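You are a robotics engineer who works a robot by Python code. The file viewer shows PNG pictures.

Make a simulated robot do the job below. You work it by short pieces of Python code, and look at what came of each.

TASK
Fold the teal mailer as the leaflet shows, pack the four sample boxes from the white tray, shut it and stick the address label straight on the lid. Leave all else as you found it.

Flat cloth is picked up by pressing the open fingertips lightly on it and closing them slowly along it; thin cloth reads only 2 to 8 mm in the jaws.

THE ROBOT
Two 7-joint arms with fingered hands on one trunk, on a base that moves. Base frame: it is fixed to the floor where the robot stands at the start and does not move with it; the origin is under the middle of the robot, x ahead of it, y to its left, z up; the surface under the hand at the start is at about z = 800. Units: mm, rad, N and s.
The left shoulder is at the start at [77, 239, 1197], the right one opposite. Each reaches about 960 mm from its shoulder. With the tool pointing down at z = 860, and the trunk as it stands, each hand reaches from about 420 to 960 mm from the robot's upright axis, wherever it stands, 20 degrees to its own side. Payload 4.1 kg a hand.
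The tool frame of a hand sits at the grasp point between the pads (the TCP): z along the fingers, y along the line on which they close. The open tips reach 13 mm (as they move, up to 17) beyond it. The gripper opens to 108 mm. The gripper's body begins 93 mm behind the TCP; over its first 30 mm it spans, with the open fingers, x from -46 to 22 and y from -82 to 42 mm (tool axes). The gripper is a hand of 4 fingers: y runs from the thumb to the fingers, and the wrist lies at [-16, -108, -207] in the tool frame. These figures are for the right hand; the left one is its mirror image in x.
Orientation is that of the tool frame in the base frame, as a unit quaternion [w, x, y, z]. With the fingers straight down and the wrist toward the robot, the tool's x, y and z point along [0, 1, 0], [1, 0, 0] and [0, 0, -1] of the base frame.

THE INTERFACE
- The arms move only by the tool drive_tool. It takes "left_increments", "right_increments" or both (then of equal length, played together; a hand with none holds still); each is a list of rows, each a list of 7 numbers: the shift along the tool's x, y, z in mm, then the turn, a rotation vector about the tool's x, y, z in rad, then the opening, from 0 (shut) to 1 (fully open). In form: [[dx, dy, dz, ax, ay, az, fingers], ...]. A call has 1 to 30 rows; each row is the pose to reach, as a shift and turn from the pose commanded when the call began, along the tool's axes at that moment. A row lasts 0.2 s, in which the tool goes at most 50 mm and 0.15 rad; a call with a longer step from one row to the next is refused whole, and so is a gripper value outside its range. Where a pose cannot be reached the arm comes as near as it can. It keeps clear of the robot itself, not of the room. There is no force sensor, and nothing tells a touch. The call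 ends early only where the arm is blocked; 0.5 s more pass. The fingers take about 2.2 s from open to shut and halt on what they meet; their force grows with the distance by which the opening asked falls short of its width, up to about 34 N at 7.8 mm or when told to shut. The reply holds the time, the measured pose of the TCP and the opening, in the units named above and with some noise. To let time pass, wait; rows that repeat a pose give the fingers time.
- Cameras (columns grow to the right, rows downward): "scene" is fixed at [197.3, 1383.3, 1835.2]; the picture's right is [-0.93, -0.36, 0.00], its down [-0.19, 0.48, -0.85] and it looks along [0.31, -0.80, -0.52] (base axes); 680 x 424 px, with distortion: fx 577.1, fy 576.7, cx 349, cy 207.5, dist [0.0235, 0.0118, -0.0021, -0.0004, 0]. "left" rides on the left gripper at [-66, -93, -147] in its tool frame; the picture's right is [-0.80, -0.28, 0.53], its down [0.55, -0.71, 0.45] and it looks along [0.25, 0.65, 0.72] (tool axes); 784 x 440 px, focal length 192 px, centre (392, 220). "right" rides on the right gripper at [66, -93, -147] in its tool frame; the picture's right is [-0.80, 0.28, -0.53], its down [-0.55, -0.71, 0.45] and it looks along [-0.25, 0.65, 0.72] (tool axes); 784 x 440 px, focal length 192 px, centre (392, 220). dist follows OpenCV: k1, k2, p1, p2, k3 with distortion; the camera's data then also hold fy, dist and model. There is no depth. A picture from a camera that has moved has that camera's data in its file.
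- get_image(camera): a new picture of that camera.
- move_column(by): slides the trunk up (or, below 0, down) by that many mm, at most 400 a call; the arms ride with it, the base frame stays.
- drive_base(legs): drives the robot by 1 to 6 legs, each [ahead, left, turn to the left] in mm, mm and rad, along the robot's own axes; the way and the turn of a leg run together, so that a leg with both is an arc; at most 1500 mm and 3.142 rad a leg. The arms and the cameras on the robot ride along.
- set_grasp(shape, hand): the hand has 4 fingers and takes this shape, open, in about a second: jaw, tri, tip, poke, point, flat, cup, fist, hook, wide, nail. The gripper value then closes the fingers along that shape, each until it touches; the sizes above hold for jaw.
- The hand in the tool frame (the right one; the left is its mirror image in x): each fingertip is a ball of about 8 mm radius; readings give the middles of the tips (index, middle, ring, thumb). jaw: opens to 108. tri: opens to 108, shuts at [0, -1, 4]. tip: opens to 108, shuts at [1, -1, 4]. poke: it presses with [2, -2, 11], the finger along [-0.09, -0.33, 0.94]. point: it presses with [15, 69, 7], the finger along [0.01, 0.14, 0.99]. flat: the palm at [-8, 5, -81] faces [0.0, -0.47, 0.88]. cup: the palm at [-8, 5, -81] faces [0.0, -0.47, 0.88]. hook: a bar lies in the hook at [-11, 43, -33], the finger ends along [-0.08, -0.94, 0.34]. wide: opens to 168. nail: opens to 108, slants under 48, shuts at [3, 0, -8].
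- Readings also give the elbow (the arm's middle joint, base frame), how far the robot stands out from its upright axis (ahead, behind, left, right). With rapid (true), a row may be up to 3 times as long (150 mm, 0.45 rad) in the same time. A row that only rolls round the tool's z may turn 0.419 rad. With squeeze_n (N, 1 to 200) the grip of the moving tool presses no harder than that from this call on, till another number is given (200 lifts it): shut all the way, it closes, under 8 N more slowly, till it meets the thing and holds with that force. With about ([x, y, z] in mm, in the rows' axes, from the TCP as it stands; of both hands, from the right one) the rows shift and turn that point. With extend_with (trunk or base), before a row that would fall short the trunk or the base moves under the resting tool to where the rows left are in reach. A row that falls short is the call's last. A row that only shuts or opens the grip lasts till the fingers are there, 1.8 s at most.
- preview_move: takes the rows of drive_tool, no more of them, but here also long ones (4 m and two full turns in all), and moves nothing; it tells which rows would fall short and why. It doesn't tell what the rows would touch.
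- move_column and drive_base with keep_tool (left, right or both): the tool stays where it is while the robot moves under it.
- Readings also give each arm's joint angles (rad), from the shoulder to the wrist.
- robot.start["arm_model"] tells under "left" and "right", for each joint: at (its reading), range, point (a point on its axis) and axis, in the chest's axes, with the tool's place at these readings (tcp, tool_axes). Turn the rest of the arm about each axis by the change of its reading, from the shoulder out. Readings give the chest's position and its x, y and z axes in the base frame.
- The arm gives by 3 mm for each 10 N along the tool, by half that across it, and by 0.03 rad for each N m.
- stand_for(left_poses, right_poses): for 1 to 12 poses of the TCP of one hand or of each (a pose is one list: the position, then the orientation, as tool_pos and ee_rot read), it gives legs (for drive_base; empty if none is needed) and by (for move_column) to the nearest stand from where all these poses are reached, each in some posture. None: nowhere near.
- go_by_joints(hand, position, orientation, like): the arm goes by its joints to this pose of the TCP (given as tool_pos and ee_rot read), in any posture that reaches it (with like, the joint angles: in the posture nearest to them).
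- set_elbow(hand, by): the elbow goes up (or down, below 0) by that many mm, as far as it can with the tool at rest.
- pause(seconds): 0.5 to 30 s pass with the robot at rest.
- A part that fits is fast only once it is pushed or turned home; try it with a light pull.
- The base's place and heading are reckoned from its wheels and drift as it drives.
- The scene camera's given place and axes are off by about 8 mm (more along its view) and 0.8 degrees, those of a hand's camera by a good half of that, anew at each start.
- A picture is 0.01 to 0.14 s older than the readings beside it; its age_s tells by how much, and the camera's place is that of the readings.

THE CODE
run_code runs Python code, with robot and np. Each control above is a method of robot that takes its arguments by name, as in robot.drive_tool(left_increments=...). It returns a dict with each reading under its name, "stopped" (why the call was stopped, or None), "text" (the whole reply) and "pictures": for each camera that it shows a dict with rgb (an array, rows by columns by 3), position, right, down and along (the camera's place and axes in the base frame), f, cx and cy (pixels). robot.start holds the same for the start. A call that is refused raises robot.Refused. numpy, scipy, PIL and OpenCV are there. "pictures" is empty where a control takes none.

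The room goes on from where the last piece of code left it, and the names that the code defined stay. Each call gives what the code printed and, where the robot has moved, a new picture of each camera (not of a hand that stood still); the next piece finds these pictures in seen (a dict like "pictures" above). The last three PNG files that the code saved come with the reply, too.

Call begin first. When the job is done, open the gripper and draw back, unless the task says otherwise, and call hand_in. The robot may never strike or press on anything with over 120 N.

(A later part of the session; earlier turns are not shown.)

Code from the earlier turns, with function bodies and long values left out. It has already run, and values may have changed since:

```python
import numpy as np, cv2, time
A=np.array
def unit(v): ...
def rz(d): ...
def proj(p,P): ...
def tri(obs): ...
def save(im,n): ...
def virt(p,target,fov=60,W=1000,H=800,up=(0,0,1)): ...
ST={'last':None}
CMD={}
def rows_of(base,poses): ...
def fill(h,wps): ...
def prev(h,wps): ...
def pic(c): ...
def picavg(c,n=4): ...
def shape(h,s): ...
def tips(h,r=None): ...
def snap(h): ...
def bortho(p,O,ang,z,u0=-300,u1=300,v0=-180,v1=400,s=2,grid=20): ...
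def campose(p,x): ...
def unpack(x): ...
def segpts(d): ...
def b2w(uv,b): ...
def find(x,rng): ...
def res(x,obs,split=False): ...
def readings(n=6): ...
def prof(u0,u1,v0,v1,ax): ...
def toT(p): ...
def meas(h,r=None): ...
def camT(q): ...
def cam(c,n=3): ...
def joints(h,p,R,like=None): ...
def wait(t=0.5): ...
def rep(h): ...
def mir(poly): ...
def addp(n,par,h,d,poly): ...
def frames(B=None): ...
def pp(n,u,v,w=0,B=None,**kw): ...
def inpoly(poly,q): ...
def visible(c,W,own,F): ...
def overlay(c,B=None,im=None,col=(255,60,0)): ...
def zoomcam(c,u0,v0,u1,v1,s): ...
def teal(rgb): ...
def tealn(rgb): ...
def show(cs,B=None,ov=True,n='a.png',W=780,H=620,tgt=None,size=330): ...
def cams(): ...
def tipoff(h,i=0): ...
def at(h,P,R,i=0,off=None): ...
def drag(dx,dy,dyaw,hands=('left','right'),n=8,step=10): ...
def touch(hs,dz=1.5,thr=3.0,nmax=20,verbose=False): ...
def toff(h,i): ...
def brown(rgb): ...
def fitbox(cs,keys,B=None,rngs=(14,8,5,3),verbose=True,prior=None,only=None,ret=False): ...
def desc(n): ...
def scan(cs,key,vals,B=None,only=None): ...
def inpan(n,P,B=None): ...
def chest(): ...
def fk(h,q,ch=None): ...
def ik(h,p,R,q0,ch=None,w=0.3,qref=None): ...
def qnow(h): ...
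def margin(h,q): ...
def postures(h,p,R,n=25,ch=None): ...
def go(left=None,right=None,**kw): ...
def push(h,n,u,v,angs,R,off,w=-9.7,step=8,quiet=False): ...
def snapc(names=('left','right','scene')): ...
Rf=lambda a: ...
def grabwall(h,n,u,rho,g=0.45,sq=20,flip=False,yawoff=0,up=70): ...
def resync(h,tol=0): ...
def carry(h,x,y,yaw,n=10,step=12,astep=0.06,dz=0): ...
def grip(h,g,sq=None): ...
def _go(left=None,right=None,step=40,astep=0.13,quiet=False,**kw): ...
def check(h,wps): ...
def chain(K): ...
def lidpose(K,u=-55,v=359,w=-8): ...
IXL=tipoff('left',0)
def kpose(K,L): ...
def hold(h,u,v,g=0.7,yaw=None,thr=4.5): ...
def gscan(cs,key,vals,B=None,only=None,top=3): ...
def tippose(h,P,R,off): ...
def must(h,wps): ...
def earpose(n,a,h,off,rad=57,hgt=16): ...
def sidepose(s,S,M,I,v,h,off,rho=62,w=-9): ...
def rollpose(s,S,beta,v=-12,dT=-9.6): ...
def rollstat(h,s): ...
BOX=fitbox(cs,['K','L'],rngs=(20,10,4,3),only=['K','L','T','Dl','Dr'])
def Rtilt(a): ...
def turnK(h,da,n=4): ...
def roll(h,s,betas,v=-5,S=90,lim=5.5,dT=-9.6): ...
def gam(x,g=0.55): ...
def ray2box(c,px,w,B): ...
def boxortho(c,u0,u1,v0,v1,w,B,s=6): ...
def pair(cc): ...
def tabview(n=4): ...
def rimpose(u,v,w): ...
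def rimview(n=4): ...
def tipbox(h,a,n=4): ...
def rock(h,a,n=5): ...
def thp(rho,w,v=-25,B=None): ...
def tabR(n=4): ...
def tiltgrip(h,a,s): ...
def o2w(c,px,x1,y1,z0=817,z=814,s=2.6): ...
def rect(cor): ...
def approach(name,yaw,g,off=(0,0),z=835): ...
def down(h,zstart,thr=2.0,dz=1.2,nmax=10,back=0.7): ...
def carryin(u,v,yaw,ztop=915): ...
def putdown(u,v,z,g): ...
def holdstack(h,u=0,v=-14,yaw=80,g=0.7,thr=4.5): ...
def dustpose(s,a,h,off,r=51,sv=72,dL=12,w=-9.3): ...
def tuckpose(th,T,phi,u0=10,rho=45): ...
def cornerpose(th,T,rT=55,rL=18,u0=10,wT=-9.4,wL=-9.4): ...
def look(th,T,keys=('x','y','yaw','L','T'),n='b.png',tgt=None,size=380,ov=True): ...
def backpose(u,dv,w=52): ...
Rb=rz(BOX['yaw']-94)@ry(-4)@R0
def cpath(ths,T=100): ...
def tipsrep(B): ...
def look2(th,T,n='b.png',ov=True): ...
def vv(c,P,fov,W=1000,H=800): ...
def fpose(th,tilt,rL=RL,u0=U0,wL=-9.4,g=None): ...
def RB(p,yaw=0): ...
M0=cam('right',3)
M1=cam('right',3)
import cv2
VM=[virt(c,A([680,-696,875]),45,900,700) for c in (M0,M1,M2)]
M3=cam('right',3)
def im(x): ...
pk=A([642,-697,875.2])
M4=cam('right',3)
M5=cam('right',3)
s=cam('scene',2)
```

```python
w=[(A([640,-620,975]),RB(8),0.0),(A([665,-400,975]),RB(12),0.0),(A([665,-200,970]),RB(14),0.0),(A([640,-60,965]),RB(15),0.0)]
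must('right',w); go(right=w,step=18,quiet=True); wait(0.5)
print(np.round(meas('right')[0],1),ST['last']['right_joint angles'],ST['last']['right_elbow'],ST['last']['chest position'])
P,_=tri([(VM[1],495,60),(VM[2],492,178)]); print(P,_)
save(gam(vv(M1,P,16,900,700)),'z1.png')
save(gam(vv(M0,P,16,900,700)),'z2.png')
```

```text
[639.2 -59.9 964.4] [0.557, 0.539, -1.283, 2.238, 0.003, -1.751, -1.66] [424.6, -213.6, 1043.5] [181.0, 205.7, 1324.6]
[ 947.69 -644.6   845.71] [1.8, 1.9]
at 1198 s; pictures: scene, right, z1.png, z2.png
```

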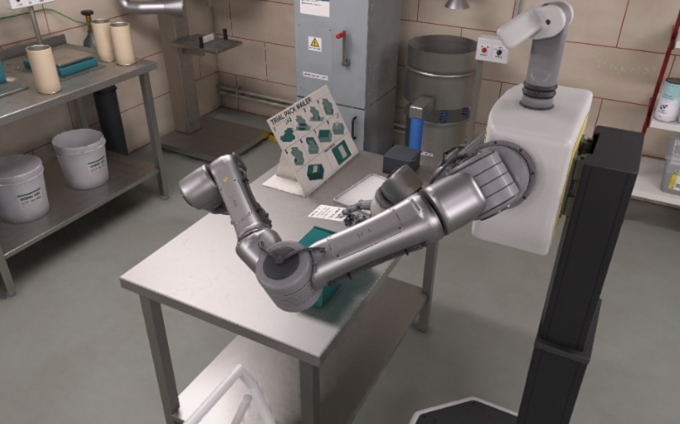

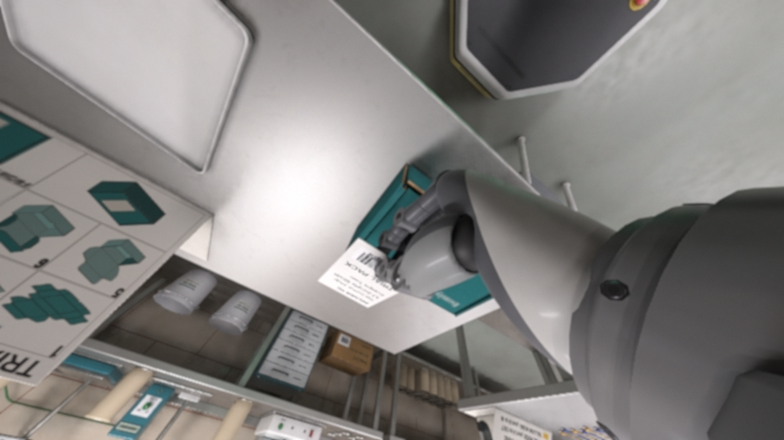

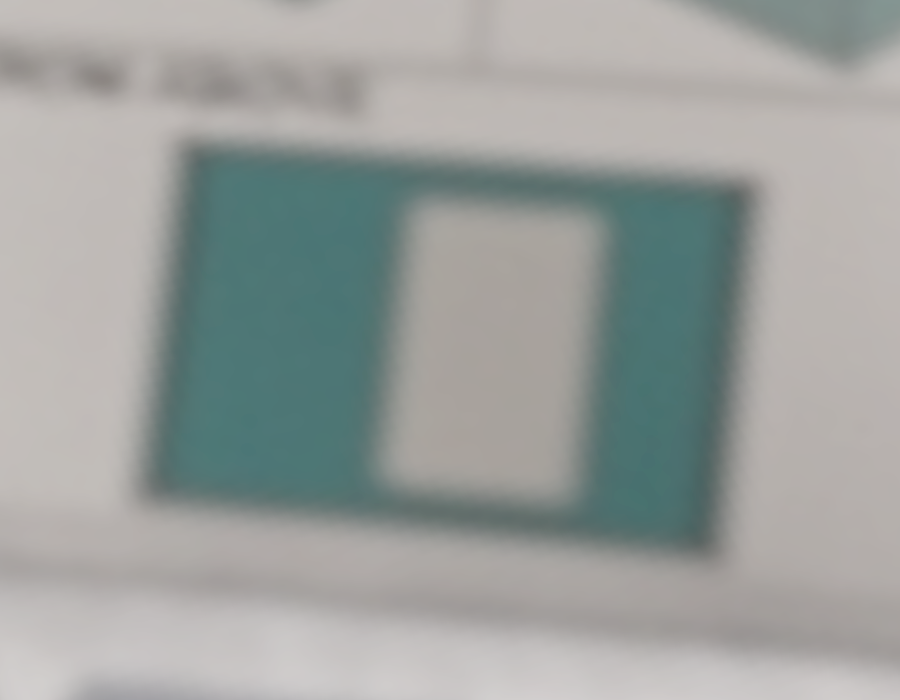

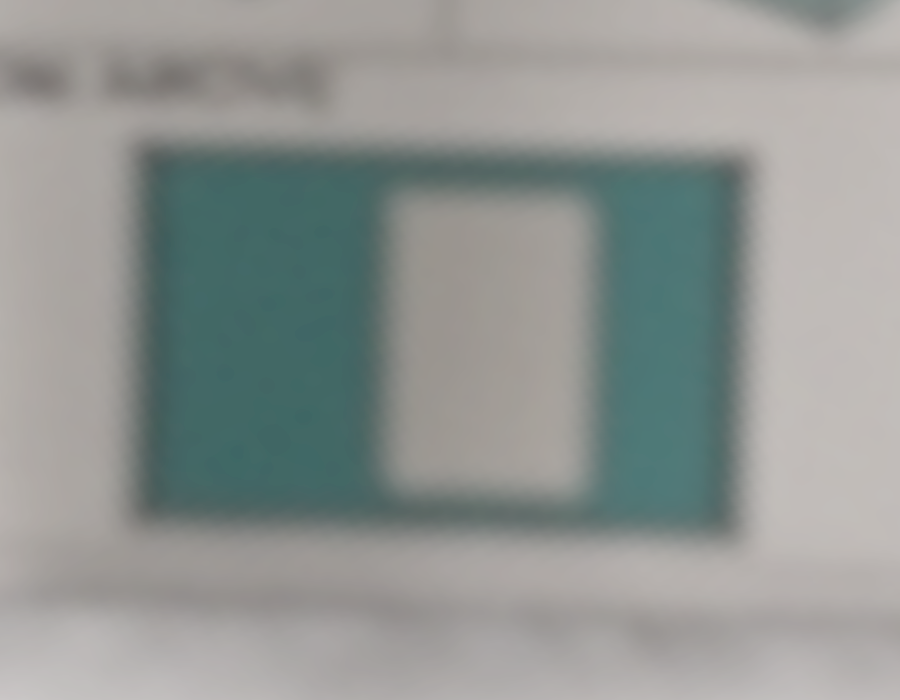

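```python
w=[(A([628,24,955]),RB(15),0.0)]
wl=[(A([720,260,900]),Rb,1.0)]
must('right',w); must('left',wl); go(right=w,left=wl,step=18,quiet=True); wait(0.6)
print(np.round(meas('right')[0],1),ST['last']['right_joint angles'],ST['last']['right_elbow'])
cs=cams(); N1=cs; pN,RN=meas('right')
def planeview(c,O,e1,e2,a0,a1,b0,b1,s=6,grid=10):
    aa,bb=np.meshgrid(np.arange(a0,a1,1/s),np.arange(b0,b1,1/s))
    Pw=O+aa[...,None]*e1+bb[...,None]*e2
    uv=np.asarray(proj(c,Pw.reshape(-1,3)))[:,:2].reshape(aa.shape+(2,)).astype(np.float32)
    out=cv2.remap(np.ascontiguousarray(c['rgb']),uv[...,0],uv[...,1],cv2.INTER_CUBIC)
    out=np.ascontiguousarray(gam(out,0.7))
    if grid:
        for a in range(int(np.ceil(a0/grid))*grid,int(a1),grid):
            for b in range(int(np.ceil(b0/grid))*grid,int(b1),grid):
                cv2.circle(out,(int((a-a0)*s),int((b-b0)*s)),4 if (a==0 and b==0) else 1,(255,0,0),-1)
            cv2.putText(out,str(a),(int((a-a0)*s)-8,12),0,0.4,(255,255,0),1)
        for b in range(int(np.ceil(b0/grid))*grid,int(b1),grid): cv2.putText(out,str(b),(2,int((b-b0)*s)+4),0,0.4,(255,255,0),1)
    return out
save(planeview(cs[1],pN+RN[:,0]*9,RN[:,2],RN[:,1],-120,30,-40,80),'z1.png')
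save(planeview(cs[0],pN-RN[:,0]*9,RN[:,2],RN[:,1],-120,120,-60,90,s=5),'z2.png')
```

```text
[627.9  24.  956.1] [0.604, 0.319, -1.342, 2.089, -0.026, -1.827, -1.621] [449.3, -131.9, 1021.6]
at 1201 s; pictures: scene, right, left, z1.png, z2.png
```

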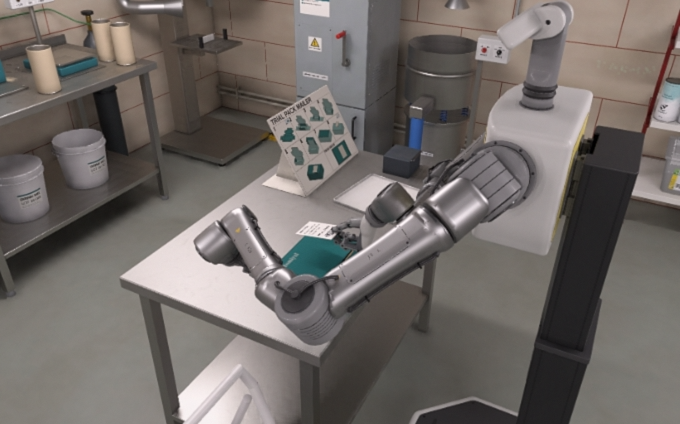

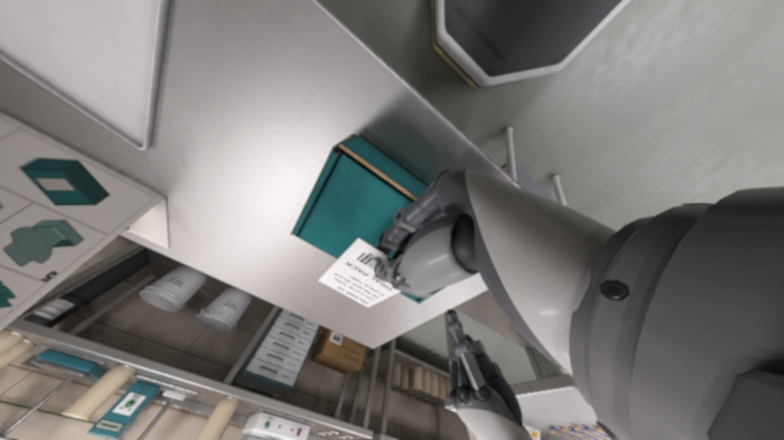

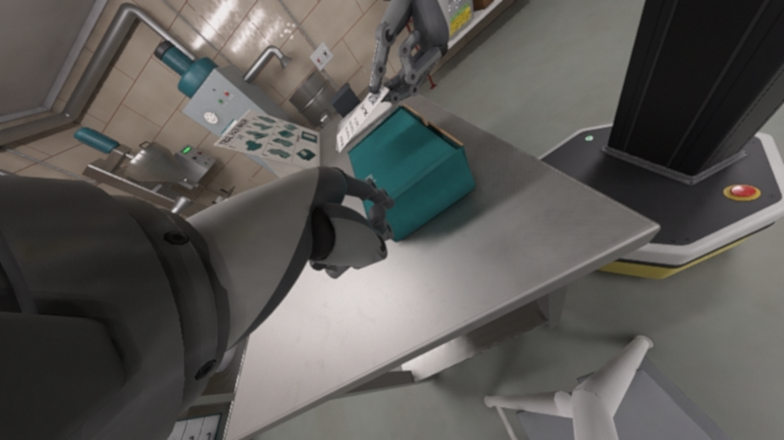

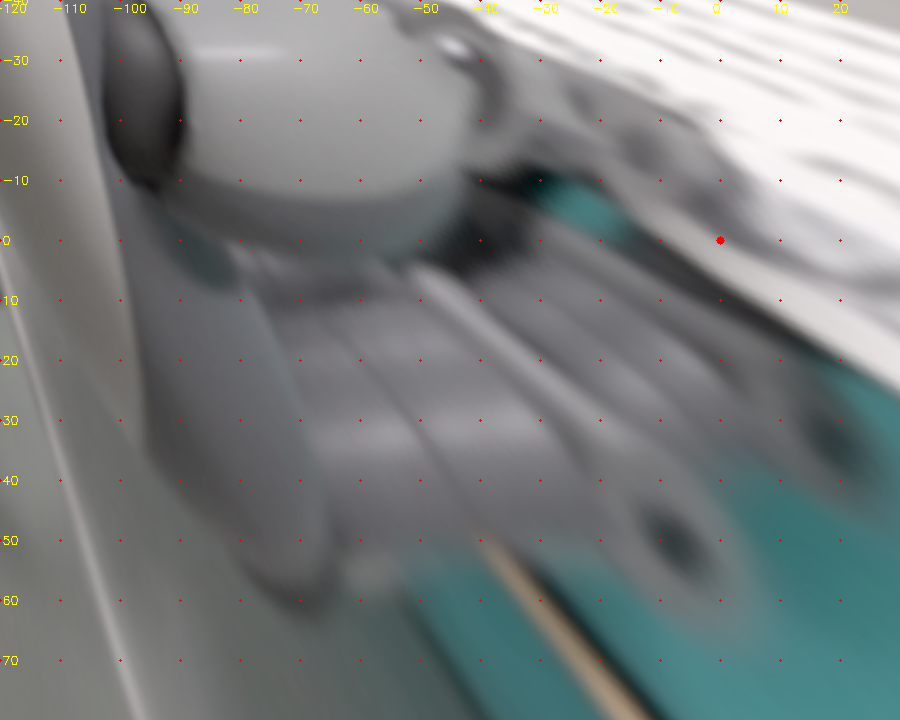

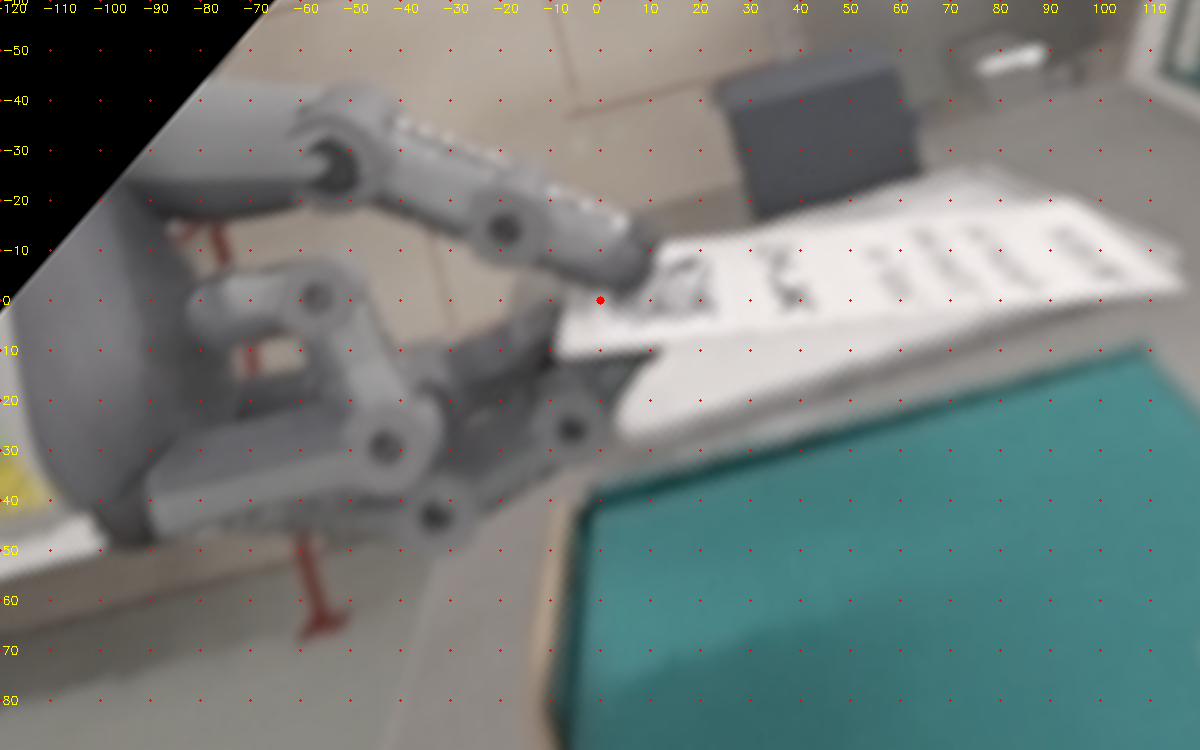

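```python
B=fitbox(cs,['x','y','yaw'],B=dict(BOX)); BOX.update(x=B['x'],y=B['y'],yaw=B['yaw'])
Rp=RB(26,BOX['yaw'])
w=[(pp('B',19,-41,140),RB(22,BOX['yaw']),0.0),(pp('B',19,-41,128),Rp,0.0)]
tl_=tippose('left',pp('B',0,50,140),Rb,IXL)
wl=[(A([730,230,960]),Rb,1.0),tl_]
print(tl_)
must('right',w); must('left',wl); go(right=w,left=wl,step=15,quiet=True); wait(0.6)
print(np.round(meas('right')[0],1),ST['last']['right_joint angles'],ST['last']['right_elbow'])
print(np.round(tips('left')[0],1))
cs=cams(); N2=cs; pN,RN=meas('right')
tg=pp('B',19,0,95)
VN=[virt(cs[0],tg,50,1000,800),virt(cs[1],tg,60,1000,800),virt(cs[2],tg,11,1000,800)]
for i,v in enumerate(VN): save(gam(v,0.7),'N%d.png'%i)
```

```text
fit n 625 good 436 med 0.73 x=672.6(0.2) y=43.0(0.2) yaw=1.1(0.1)
(array([739.55, 110.4 , 936.73]), array([[ 1.  , -0.02, -0.  ],
       [-0.02, -1.  , -0.07],
       [ 0.  ,  0.07, -1.  ]]))
[632.3  23.1 929.6] [0.604, 0.319, -1.241, 2.068, 0.199, -1.815, -1.684] [448.8, -130.1, 1023.0]
[725.4  41.9 940.7]
Traceback (most recent call last):
  File "code168", line 12, in <module>
    VN=[virt(cs[0],tg,50,1000,800),virt(cs[1],tg,60,1000,800),virt(cs[2],tg,11,1000,800)]
        ~~~~^^^^^^^^^^^^^^^^^^^^^^
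TypeError: planeview() missing 1 required positional argument: 'b1'
at 1206 s; pictures: scene, right, left
```

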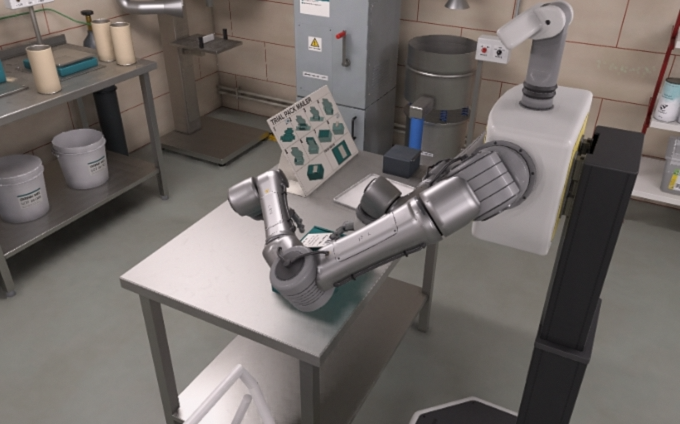

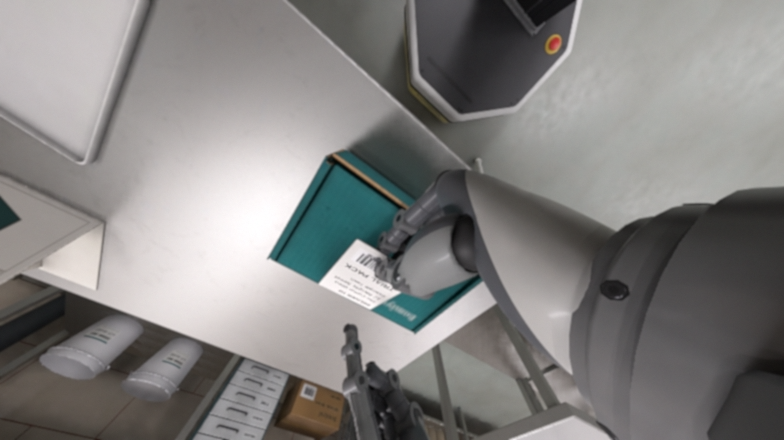

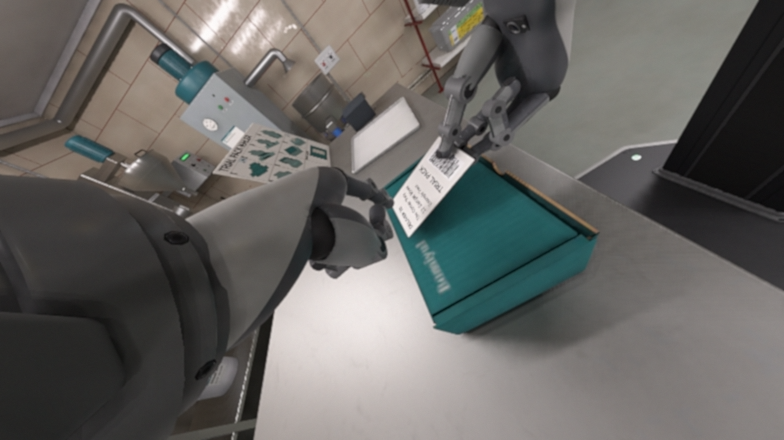

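```python
pview=planeview
def virt(c,target,fov,W=900,H=700):
    O=A(c['position'],float) if False else np.asarray(c['position'],float)
    a=unit(np.asarray(target,float)-O); rr=unit(np.cross(a,A([0,0,1.]))); dd=np.cross(a,rr); f=W/2/np.tan(np.radians(fov/2))
    uu,vv_=np.meshgrid(np.arange(W)-W/2,np.arange(H)-H/2)
    Pw=O+300*(a+uu[...,None]/f*rr+vv_[...,None]/f*dd)
    uv=np.asarray(proj(c,Pw.reshape(-1,3)))[:,:2].reshape(H,W,2).astype(np.float32)
    return dict(rgb=cv2.remap(np.ascontiguousarray(c['rgb']),uv[...,0],uv[...,1],cv2.INTER_CUBIC),position=O,right=rr,down=dd,along=a,f=f,cx=W/2,cy=H/2)
from scipy.optimize import least_squares
from scipy.ndimage import map_coordinates
from scipy.spatial.transform import Rotation as Rot
LW,LL=77.3,115.3
def labR(q): return rz(BOX['yaw']+q[3])@Rot.from_euler('yx',[q[4],q[5]],degrees=True).as_matrix()
def labpts(q,ab):   # q: u,v,w,yaw,pitch(far end down),roll ; ab: (along, left)
    return pp('B',q[0],q[1],q[2])+(labR(q)@np.c_[ab,np.zeros(len(ab))].T).T
def labedges(n=24):
    t=np.linspace(-0.92,0.92,n); E=[];Nn=[]
    for sgn in (1,-1):
        E+= [(sgn*LL/2,x*LW/2) for x in t]; Nn+=[(sgn,0)]*n
        E+= [(x*LL/2,sgn*LW/2) for x in t]; Nn+=[(0,sgn)]*n
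    return A(E),A(Nn)
def fitlabel(cs,q0,free=(0,1,2,3,4,5),rng=(7,4,2.5,2),use=(0,1,2),size=False):
    q=np.array(q0,float); E,Nn=labedges()
    for R_ in rng:
        obs=[]
        for ci in use:
            c=cs[ci]; img=c['rgb'][...,0].astype(float)
            p0=np.asarray(proj(c,labpts(q,E)))[:,:2]; tn=np.c_[-Nn[:,1],Nn[:,0]]
            p1=np.asarray(proj(c,labpts(q,E+tn)))[:,:2]; p2=np.asarray(proj(c,labpts(q,E+Nn)))[:,:2]
            t=p1-p0; n=np.c_[-t[:,1],t[:,0]]; n/=np.linalg.norm(n,axis=1)[:,None]; n*=np.sign(((p2-p0)*n).sum(1))[:,None]
            ss=np.arange(-R_-1.5,R_+1.51,0.25)
            for i in range(len(E)):
                pr=map_coordinates(img,[p0[i,1]+ss*n[i,1],p0[i,0]+ss*n[i,0]],order=1,mode='nearest')
                gr=pr[:-6]-pr[6:]; j=np.argmax(gr)
                if gr[j]>45 and pr[j]>130 and 0<j<len(gr)-1:
                    ww=np.clip(gr-gr[j]*0.6,0,None); lo,hi=max(0,j-6),j+7
                    s0=(ww[lo:hi]*ss[3:-3][lo:hi]).sum()/ww[lo:hi].sum()
                    obs.append((ci,i,p0[i]+s0*n[i],n[i]))
        def res(x):
            qq=q.copy(); qq[list(free)]=x[:len(free)]; out=[]
            for ci in use:
                o=[k for k in obs if k[0]==ci]
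                if not o: continue
                pj=np.asarray(proj(cs[ci],labpts(qq,E[[k[1] for k in o]])))[:,:2]
                out.append(((pj-A([k[2] for k in o]))*A([k[3] for k in o])).sum(1))
            return np.concatenate(out)
        so=least_squares(res,q[list(free)],loss='cauchy',f_scale=0.5); q[list(free)]=so.x
    print('label fit n',[sum(k[0]==ci for k in obs) for ci in use],'med',round(np.median(abs(so.fun)),2),np.round(q,1))
    return q
def showlabel(cs,q,names=('N0','N1','N2')):
    tg=pp('B',q[0],q[1],q[2]); E,_=labedges(16)
    for c,fov,nm in zip(cs,(50,60,11),names):
        v=virt(c,tg,fov,1000,800); I=np.ascontiguousarray(gam(v,0.7))
        for p in np.asarray(proj(v,labpts(q,E)))[:,:2]: cv2.circle(I,(int(round(p[0])),int(round(p[1]))),2,(255,0,0),-1)
        save(I,nm+'.png')
c0=np.ravel(inpan('B',pN+RN@A([0,-5,49]),BOX))
q=fitlabel(cs,[c0[0],c0[1],c0[2],0,20,0])
B=fitbox(cs,['x','y','yaw'],B=dict(BOX))
for nm,ab in (('FL',(LL/2,LW/2)),('FR',(LL/2,-LW/2)),('NL',(-LL/2,LW/2)),('NR',(-LL/2,-LW/2))):
    P_=labpts(q,A([ab]))[0]; print(nm,np.round(inpan('B',P_,BOX),1),np.round(RN.T@(P_-pN),1))
showlabel(cs,q)
```

```text
label fit n [79, 49, 47] med 0.22 [ 17.9   5.6 110.9   2.3  17.9   0.1]
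fit n 585 good 326 med 1.03 x=672.1(0.1) y=41.7(0.1) yaw=1.8(0.1)
FL [[-23.   58.9  93.2]] [-41.6 -12.5 104.8]
FR [[54.3 61.9 93.1]] [ 35.6 -13.7 107.3]
NL [[-18.5 -50.8 128.6]] [-37.7   3.7  -9.3]
NR [[ 58.7 -47.7 128.5]] [39.5  2.5 -6.8]
at 1206 s; pictures: N0.png, N1.png, N2.png
```

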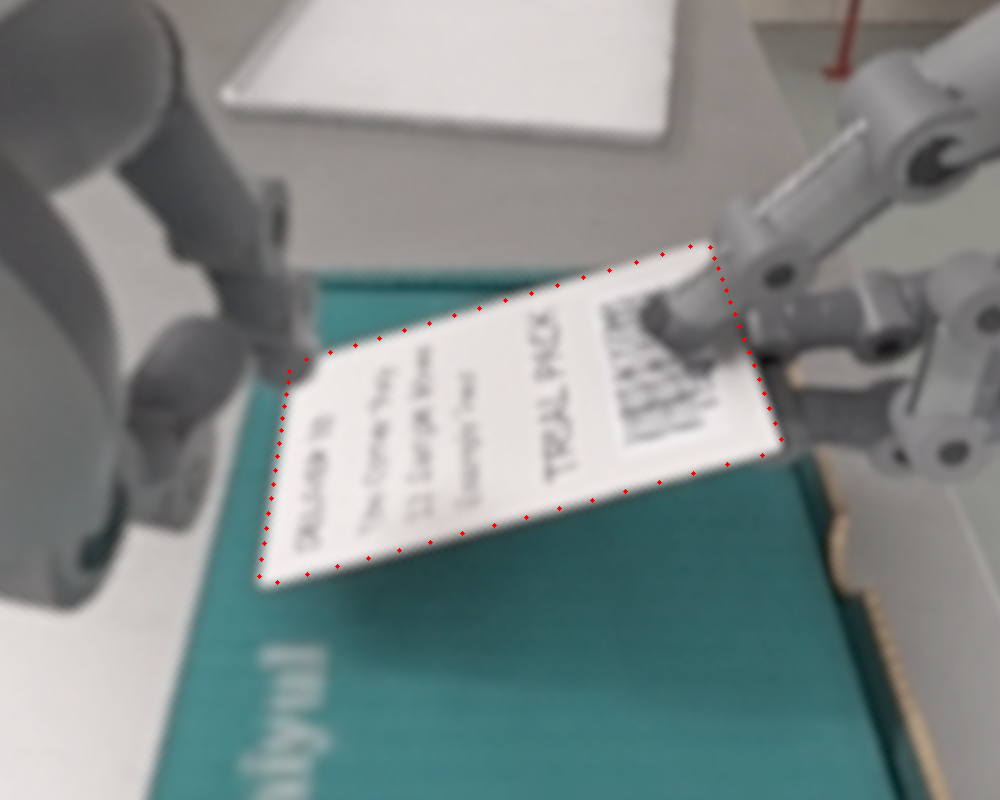

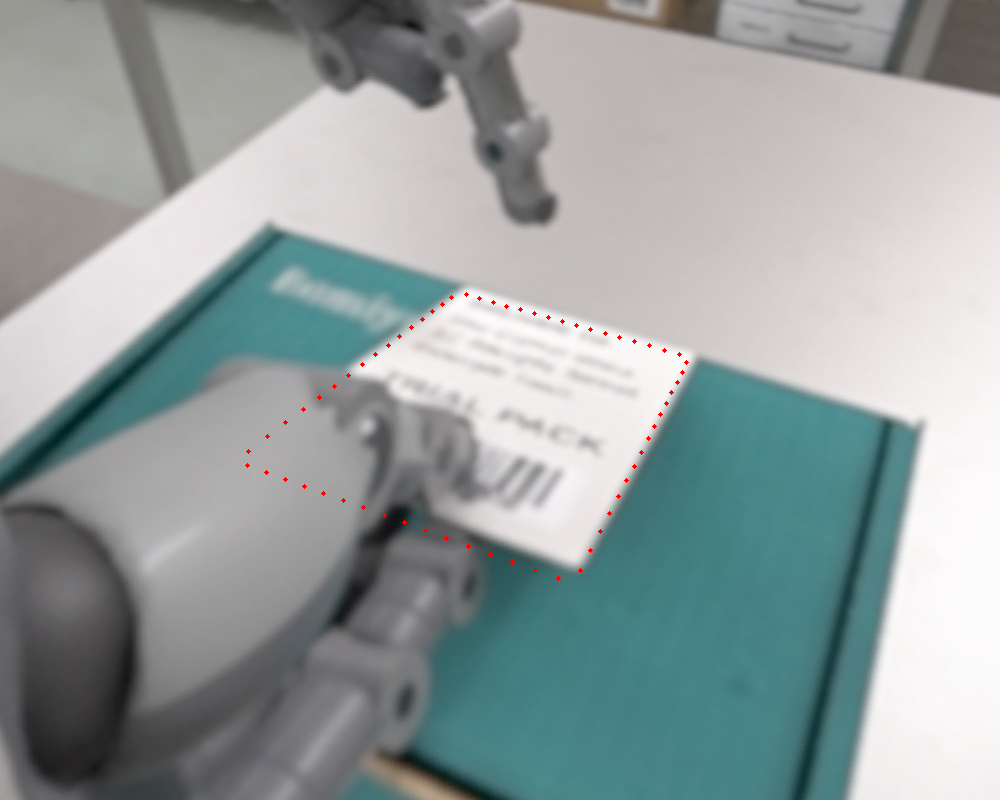

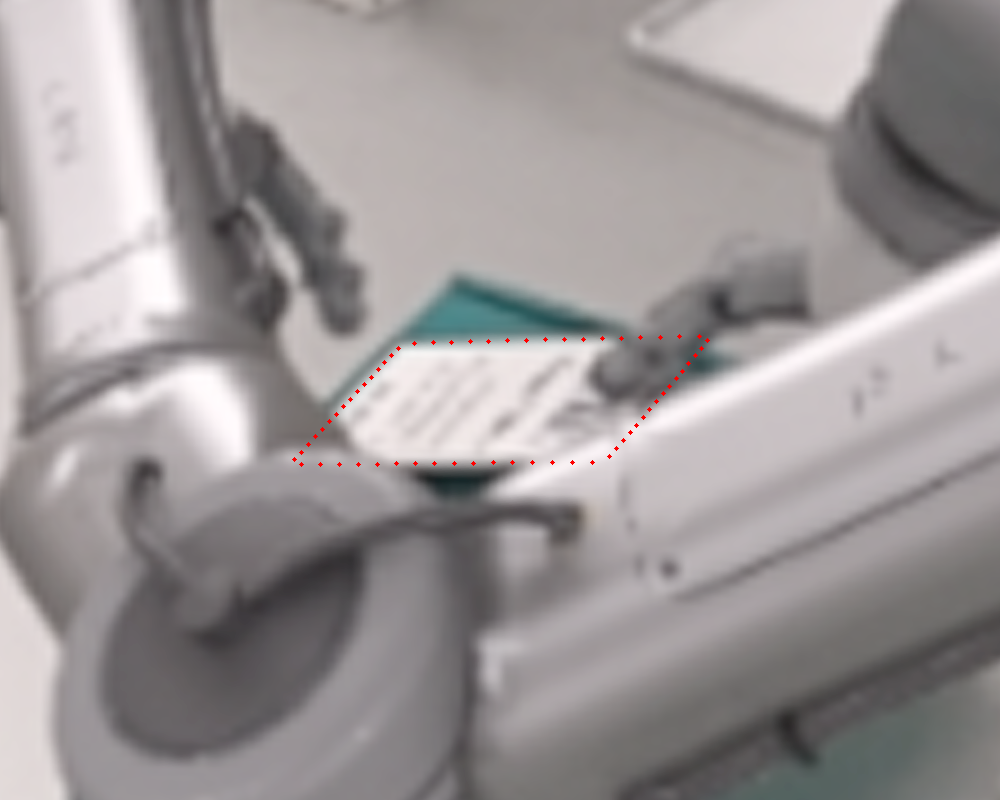

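```python
for ci in (0,1):
    Bc=fitbox([cs[ci]],['x','y','yaw'],B=dict(BOX))
    qc=fitlabel(cs,q,free=(0,1,3,4),use=(ci,))
    print(ci,'label abs yaw',round(BOX['yaw']+qc[3],1),'box',round(Bc['yaw'],1),'rel',round(BOX['yaw']+qc[3]-Bc['yaw'],1),np.round(inpan('B',pp('B',*qc[:3]),Bc),1))
e1=rz(BOX['yaw'])[:,0]; e2=rz(BOX['yaw'])[:,1]
for ci in (0,1):
    save(pview(cs[ci],pp('B',0,0,79),-e2,-e1,-140,140,-100,100,s=4,grid=20),'z%d.png'%ci)
```

```text
fit n 255 good 155 med 0.93 x=671.1(0.2) y=42.7(0.2) yaw=1.1(0.2)
label fit n [79] med 0.09 [ 17.6   5.6 110.9   2.1  18.4   0.1]
0 label abs yaw 3.1 box 1.1 rel 2.0 [[ 17.3   7.2 110.9]]
fit n 269 good 203 med 0.76 x=673.9(0.2) y=40.1(0.2) yaw=1.0(0.2)
label fit n [60] med 0.12 [ 18.6   9.2 110.9   1.4  18.4   0.1]
1 label abs yaw 2.5 box 1.0 rel 1.4 [[ 15.7   8.1 110.9]]
at 1206 s; pictures: z0.png, z1.png
```

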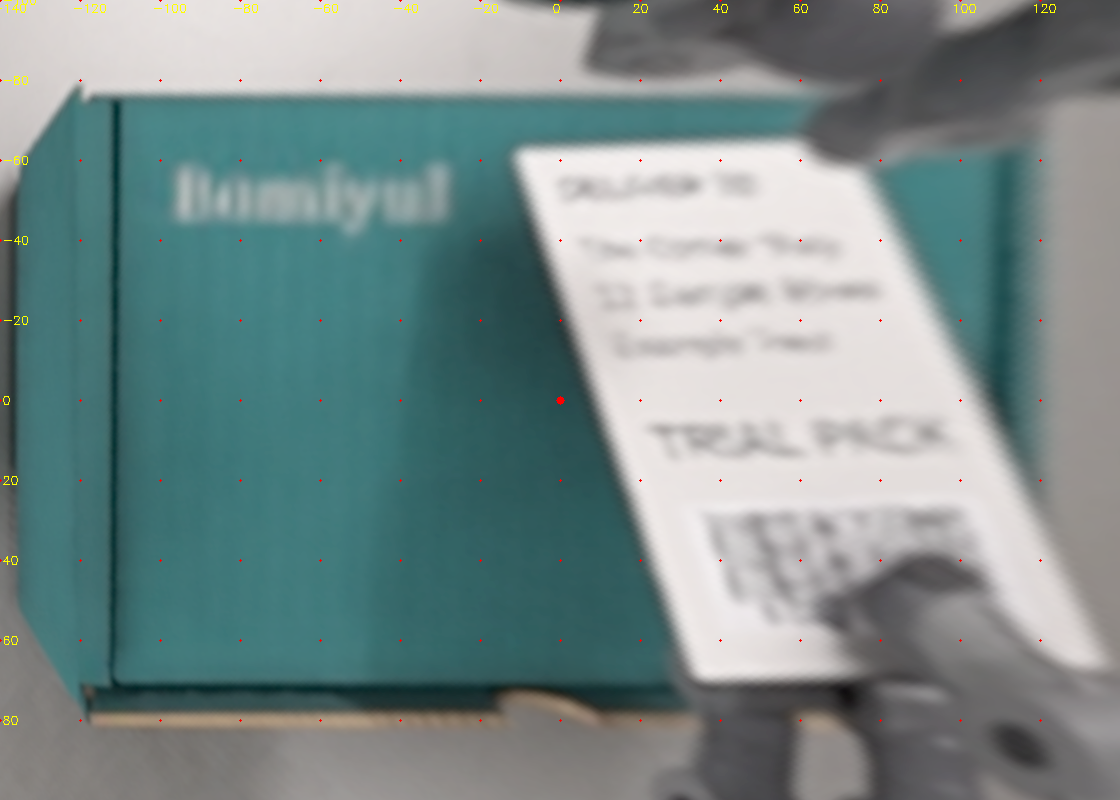

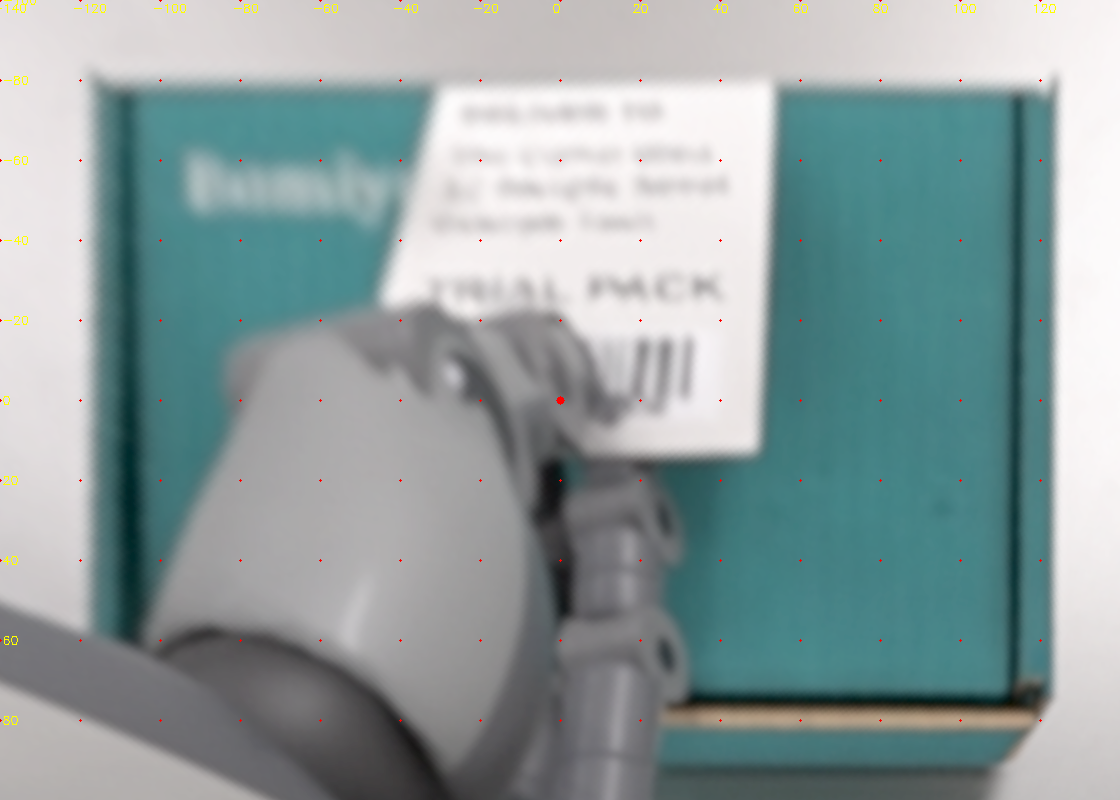

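```python
Rp=RB(26,BOX['yaw']-1.7)
pa=pp('B',20,-43.5,128); pb=pp('B',20,-43.5,117)
tl_=tippose('left',pp('B',19,50,112),Rb,IXL)
w=[(pa,Rp,0.0),(pb,Rp,0.0)]; wl=[(tippose('left',pp('B',19,50,135),Rb,IXL)+(1.0,))[:3],(tl_+(1.0,))[:3]]
must('right',w); must('left',wl); go(right=w,left=wl,step=5,quiet=True); wait(0.6)
print(np.round(inpan('B',meas('right')[0],BOX),1),np.round(inpan('B',tips('left')[0],BOX),1))
cs=cams(); pN,RN=meas('right')
q=fitlabel(cs,[19.5,4,100,0.5,18,0])
def corners(q):
    for nm,ab in (('FL',(LL/2,LW/2)),('FR',(LL/2,-LW/2)),('NL',(-LL/2,LW/2)),('NR',(-LL/2,-LW/2))):
        print(nm,np.round(np.ravel(inpan('B',labpts(q,A([ab]))[0],BOX)),1),end='; ')
    print()
corners(q)
for ci in (0,1):
    Bc=fitbox([cs[ci]],['x','y','yaw'],B=dict(BOX))
    qc=fitlabel(cs,q,free=(0,1,3,4),use=(ci,))
    print(ci,'rel yaw',round(BOX['yaw']+qc[3]-Bc['yaw'],1),np.round(inpan('B',pp('B',*qc[:3]),Bc),1))
    save(pview(cs[ci],pp('B',0,0,79),-e2,-e1,-140,140,-100,100,s=4,grid=20),'z%d.png'%ci)
save(gam(virt(cs[0],pp('B',19,-10,90),55,1100,800),0.7),'z2.png')
```

```text
[[ 21.4 -42.3 116.5]] [[ 19.5  52.7 110.6]]
label fit n [77, 70, 42] med 0.25 [20.6  3.9 98.5  0.4 17.8 -1.5]
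FL [-18.   58.5  79.9]; FR [59.3 59.1 81.9]; NL [-18.1 -51.3 115.1]; NR [ 59.2 -50.7 117.2]; 
fit n 238 good 157 med 0.8 x=673.3(0.2) y=43.4(0.1) yaw=1.5(0.2)
label fit n [78] med 0.08 [20.4  3.8 98.5  0.  18.4 -1.5]
0 rel yaw -0.5 [[20.8  3.  98.5]]
fit n 292 good 168 med 0.95 x=672.7(0.2) y=40.1(0.2) yaw=1.4(0.2)
label fit n [71] med 0.13 [21.6  6.2 98.5 -1.  18.1 -1.5]
1 rel yaw -1.2 [[18.8  6.1 98.5]]
at 1209 s; pictures: scene, right, left, z0.png, z1.png, z2.png
```

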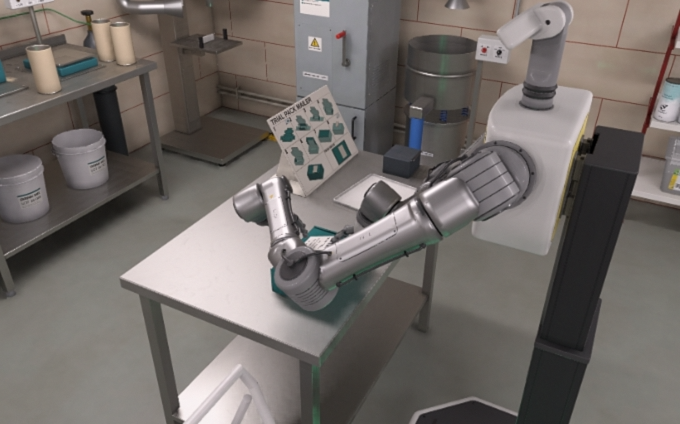

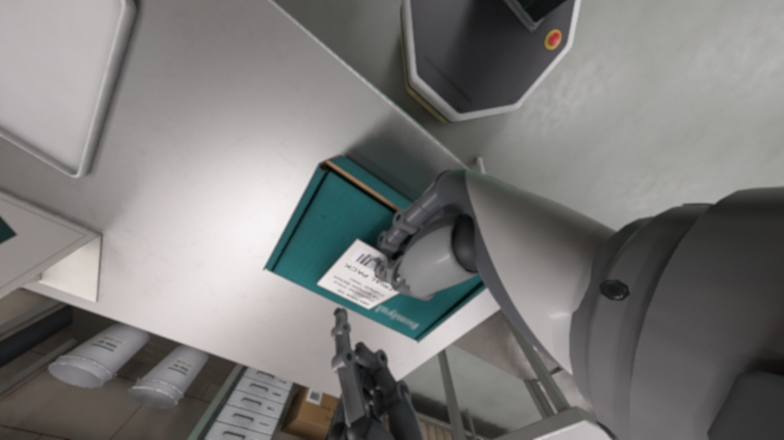

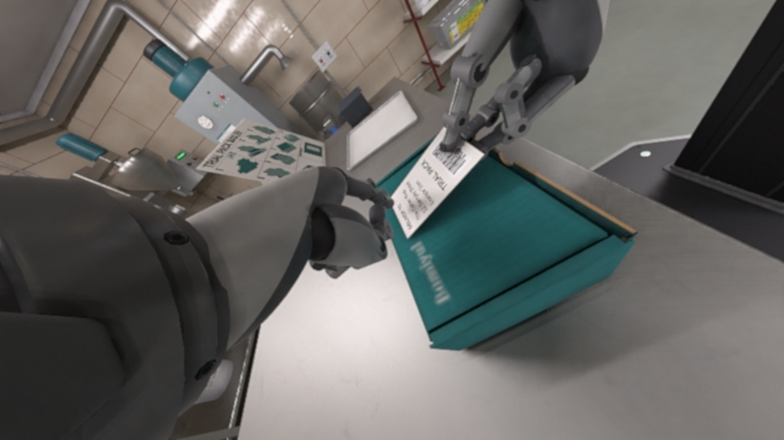

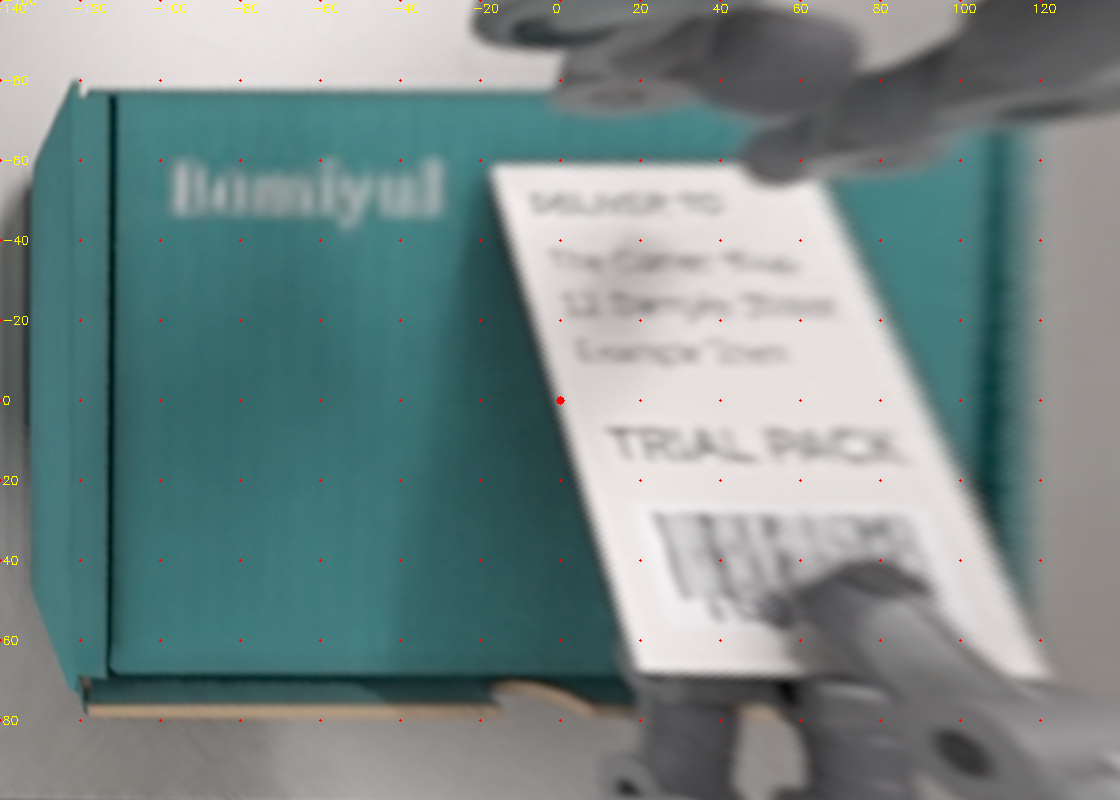

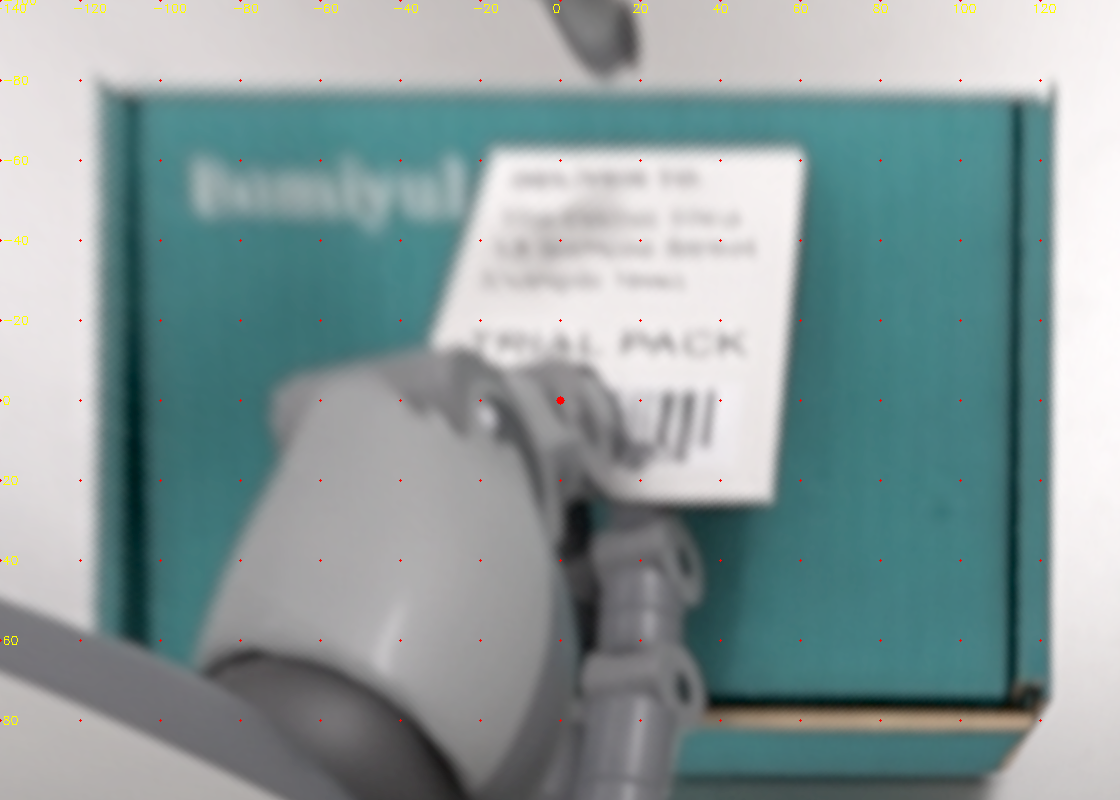

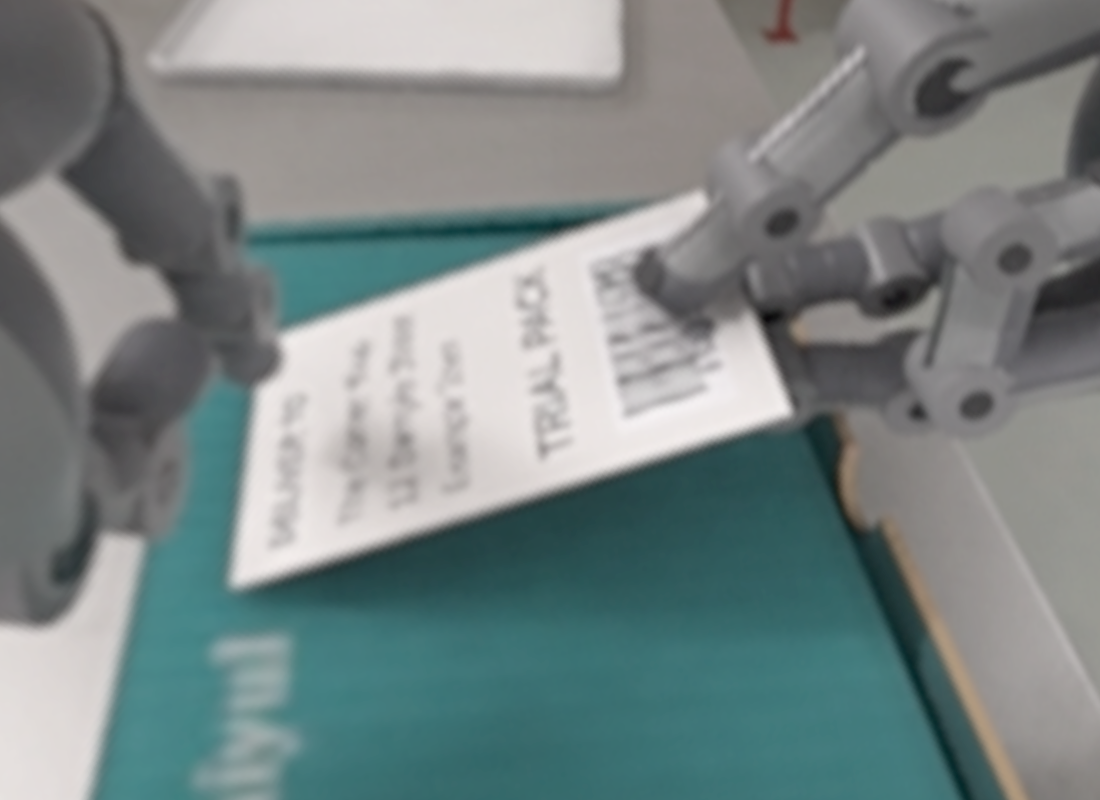

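```python
Rp=RB(26,BOX['yaw']-1.4)
pc=pp('B',19.5,-44,114)
go(right=[(pc,Rp,0.0)],left=[(tippose('left',pp('B',20,45,102),Rb,IXL)+(1.0,))[:3]],step=3,quiet=True); wait(0.5)
def avgtip(h,i,n=4):
    o=[];d=[]
    for k in range(n):
        wait(0.5); o.append(np.ravel(inpan('B',tips(h)[i],BOX))); d.append(meas(h)[0]-CMD[h][0])
    return np.round(np.mean(o,0),1),np.round(np.mean(d,0),1)
print(avgtip('left',0,3))
for wz in (95,93,91.5,90):
    go(left=[(tippose('left',pp('B',20,45,wz),Rb,IXL)+(1.0,))[:3]],step=2,quiet=True)
    print(wz,avgtip('left',0,2))
cs=cams()
q=fitlabel(cs,[20,4,96,0.3,17,0]); corners(q)
save(gam(virt(cs[0],pp('B',19,-10,90),55,1100,800),0.7),'z2.png')
save(gam(virt(cs[1],pp('B',19,10,90),55,1100,800),0.7),'z1.png')
```

```text
(array([ 19.6,  46.2, 102.6]), array([1. , 1.3, 1.1]))
95 (array([21.6, 46.7, 96. ]), array([ 1.5, -0.6,  1.4]))
93 (array([20.8, 45.5, 94.2]), array([0.3, 0.1, 1.6]))
91.5 (array([20.7, 46.2, 92.5]), array([1. , 0.3, 1.4]))
90 (array([21.5, 48.5, 90.4]), array([ 2.6, -0.7,  0.3]))
label fit n [63, 65, 41] med 0.29 [19.4  2.4 95.6 -0.1 18.8 -0.5]
FL [-19.   57.   76.7]; FR [58.3 56.9 77.4]; NL [-19.5 -52.1 113.8]; NR [ 57.8 -52.2 114.5];
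at 1220 s; pictures: scene, left, z2.png, z1.png
```

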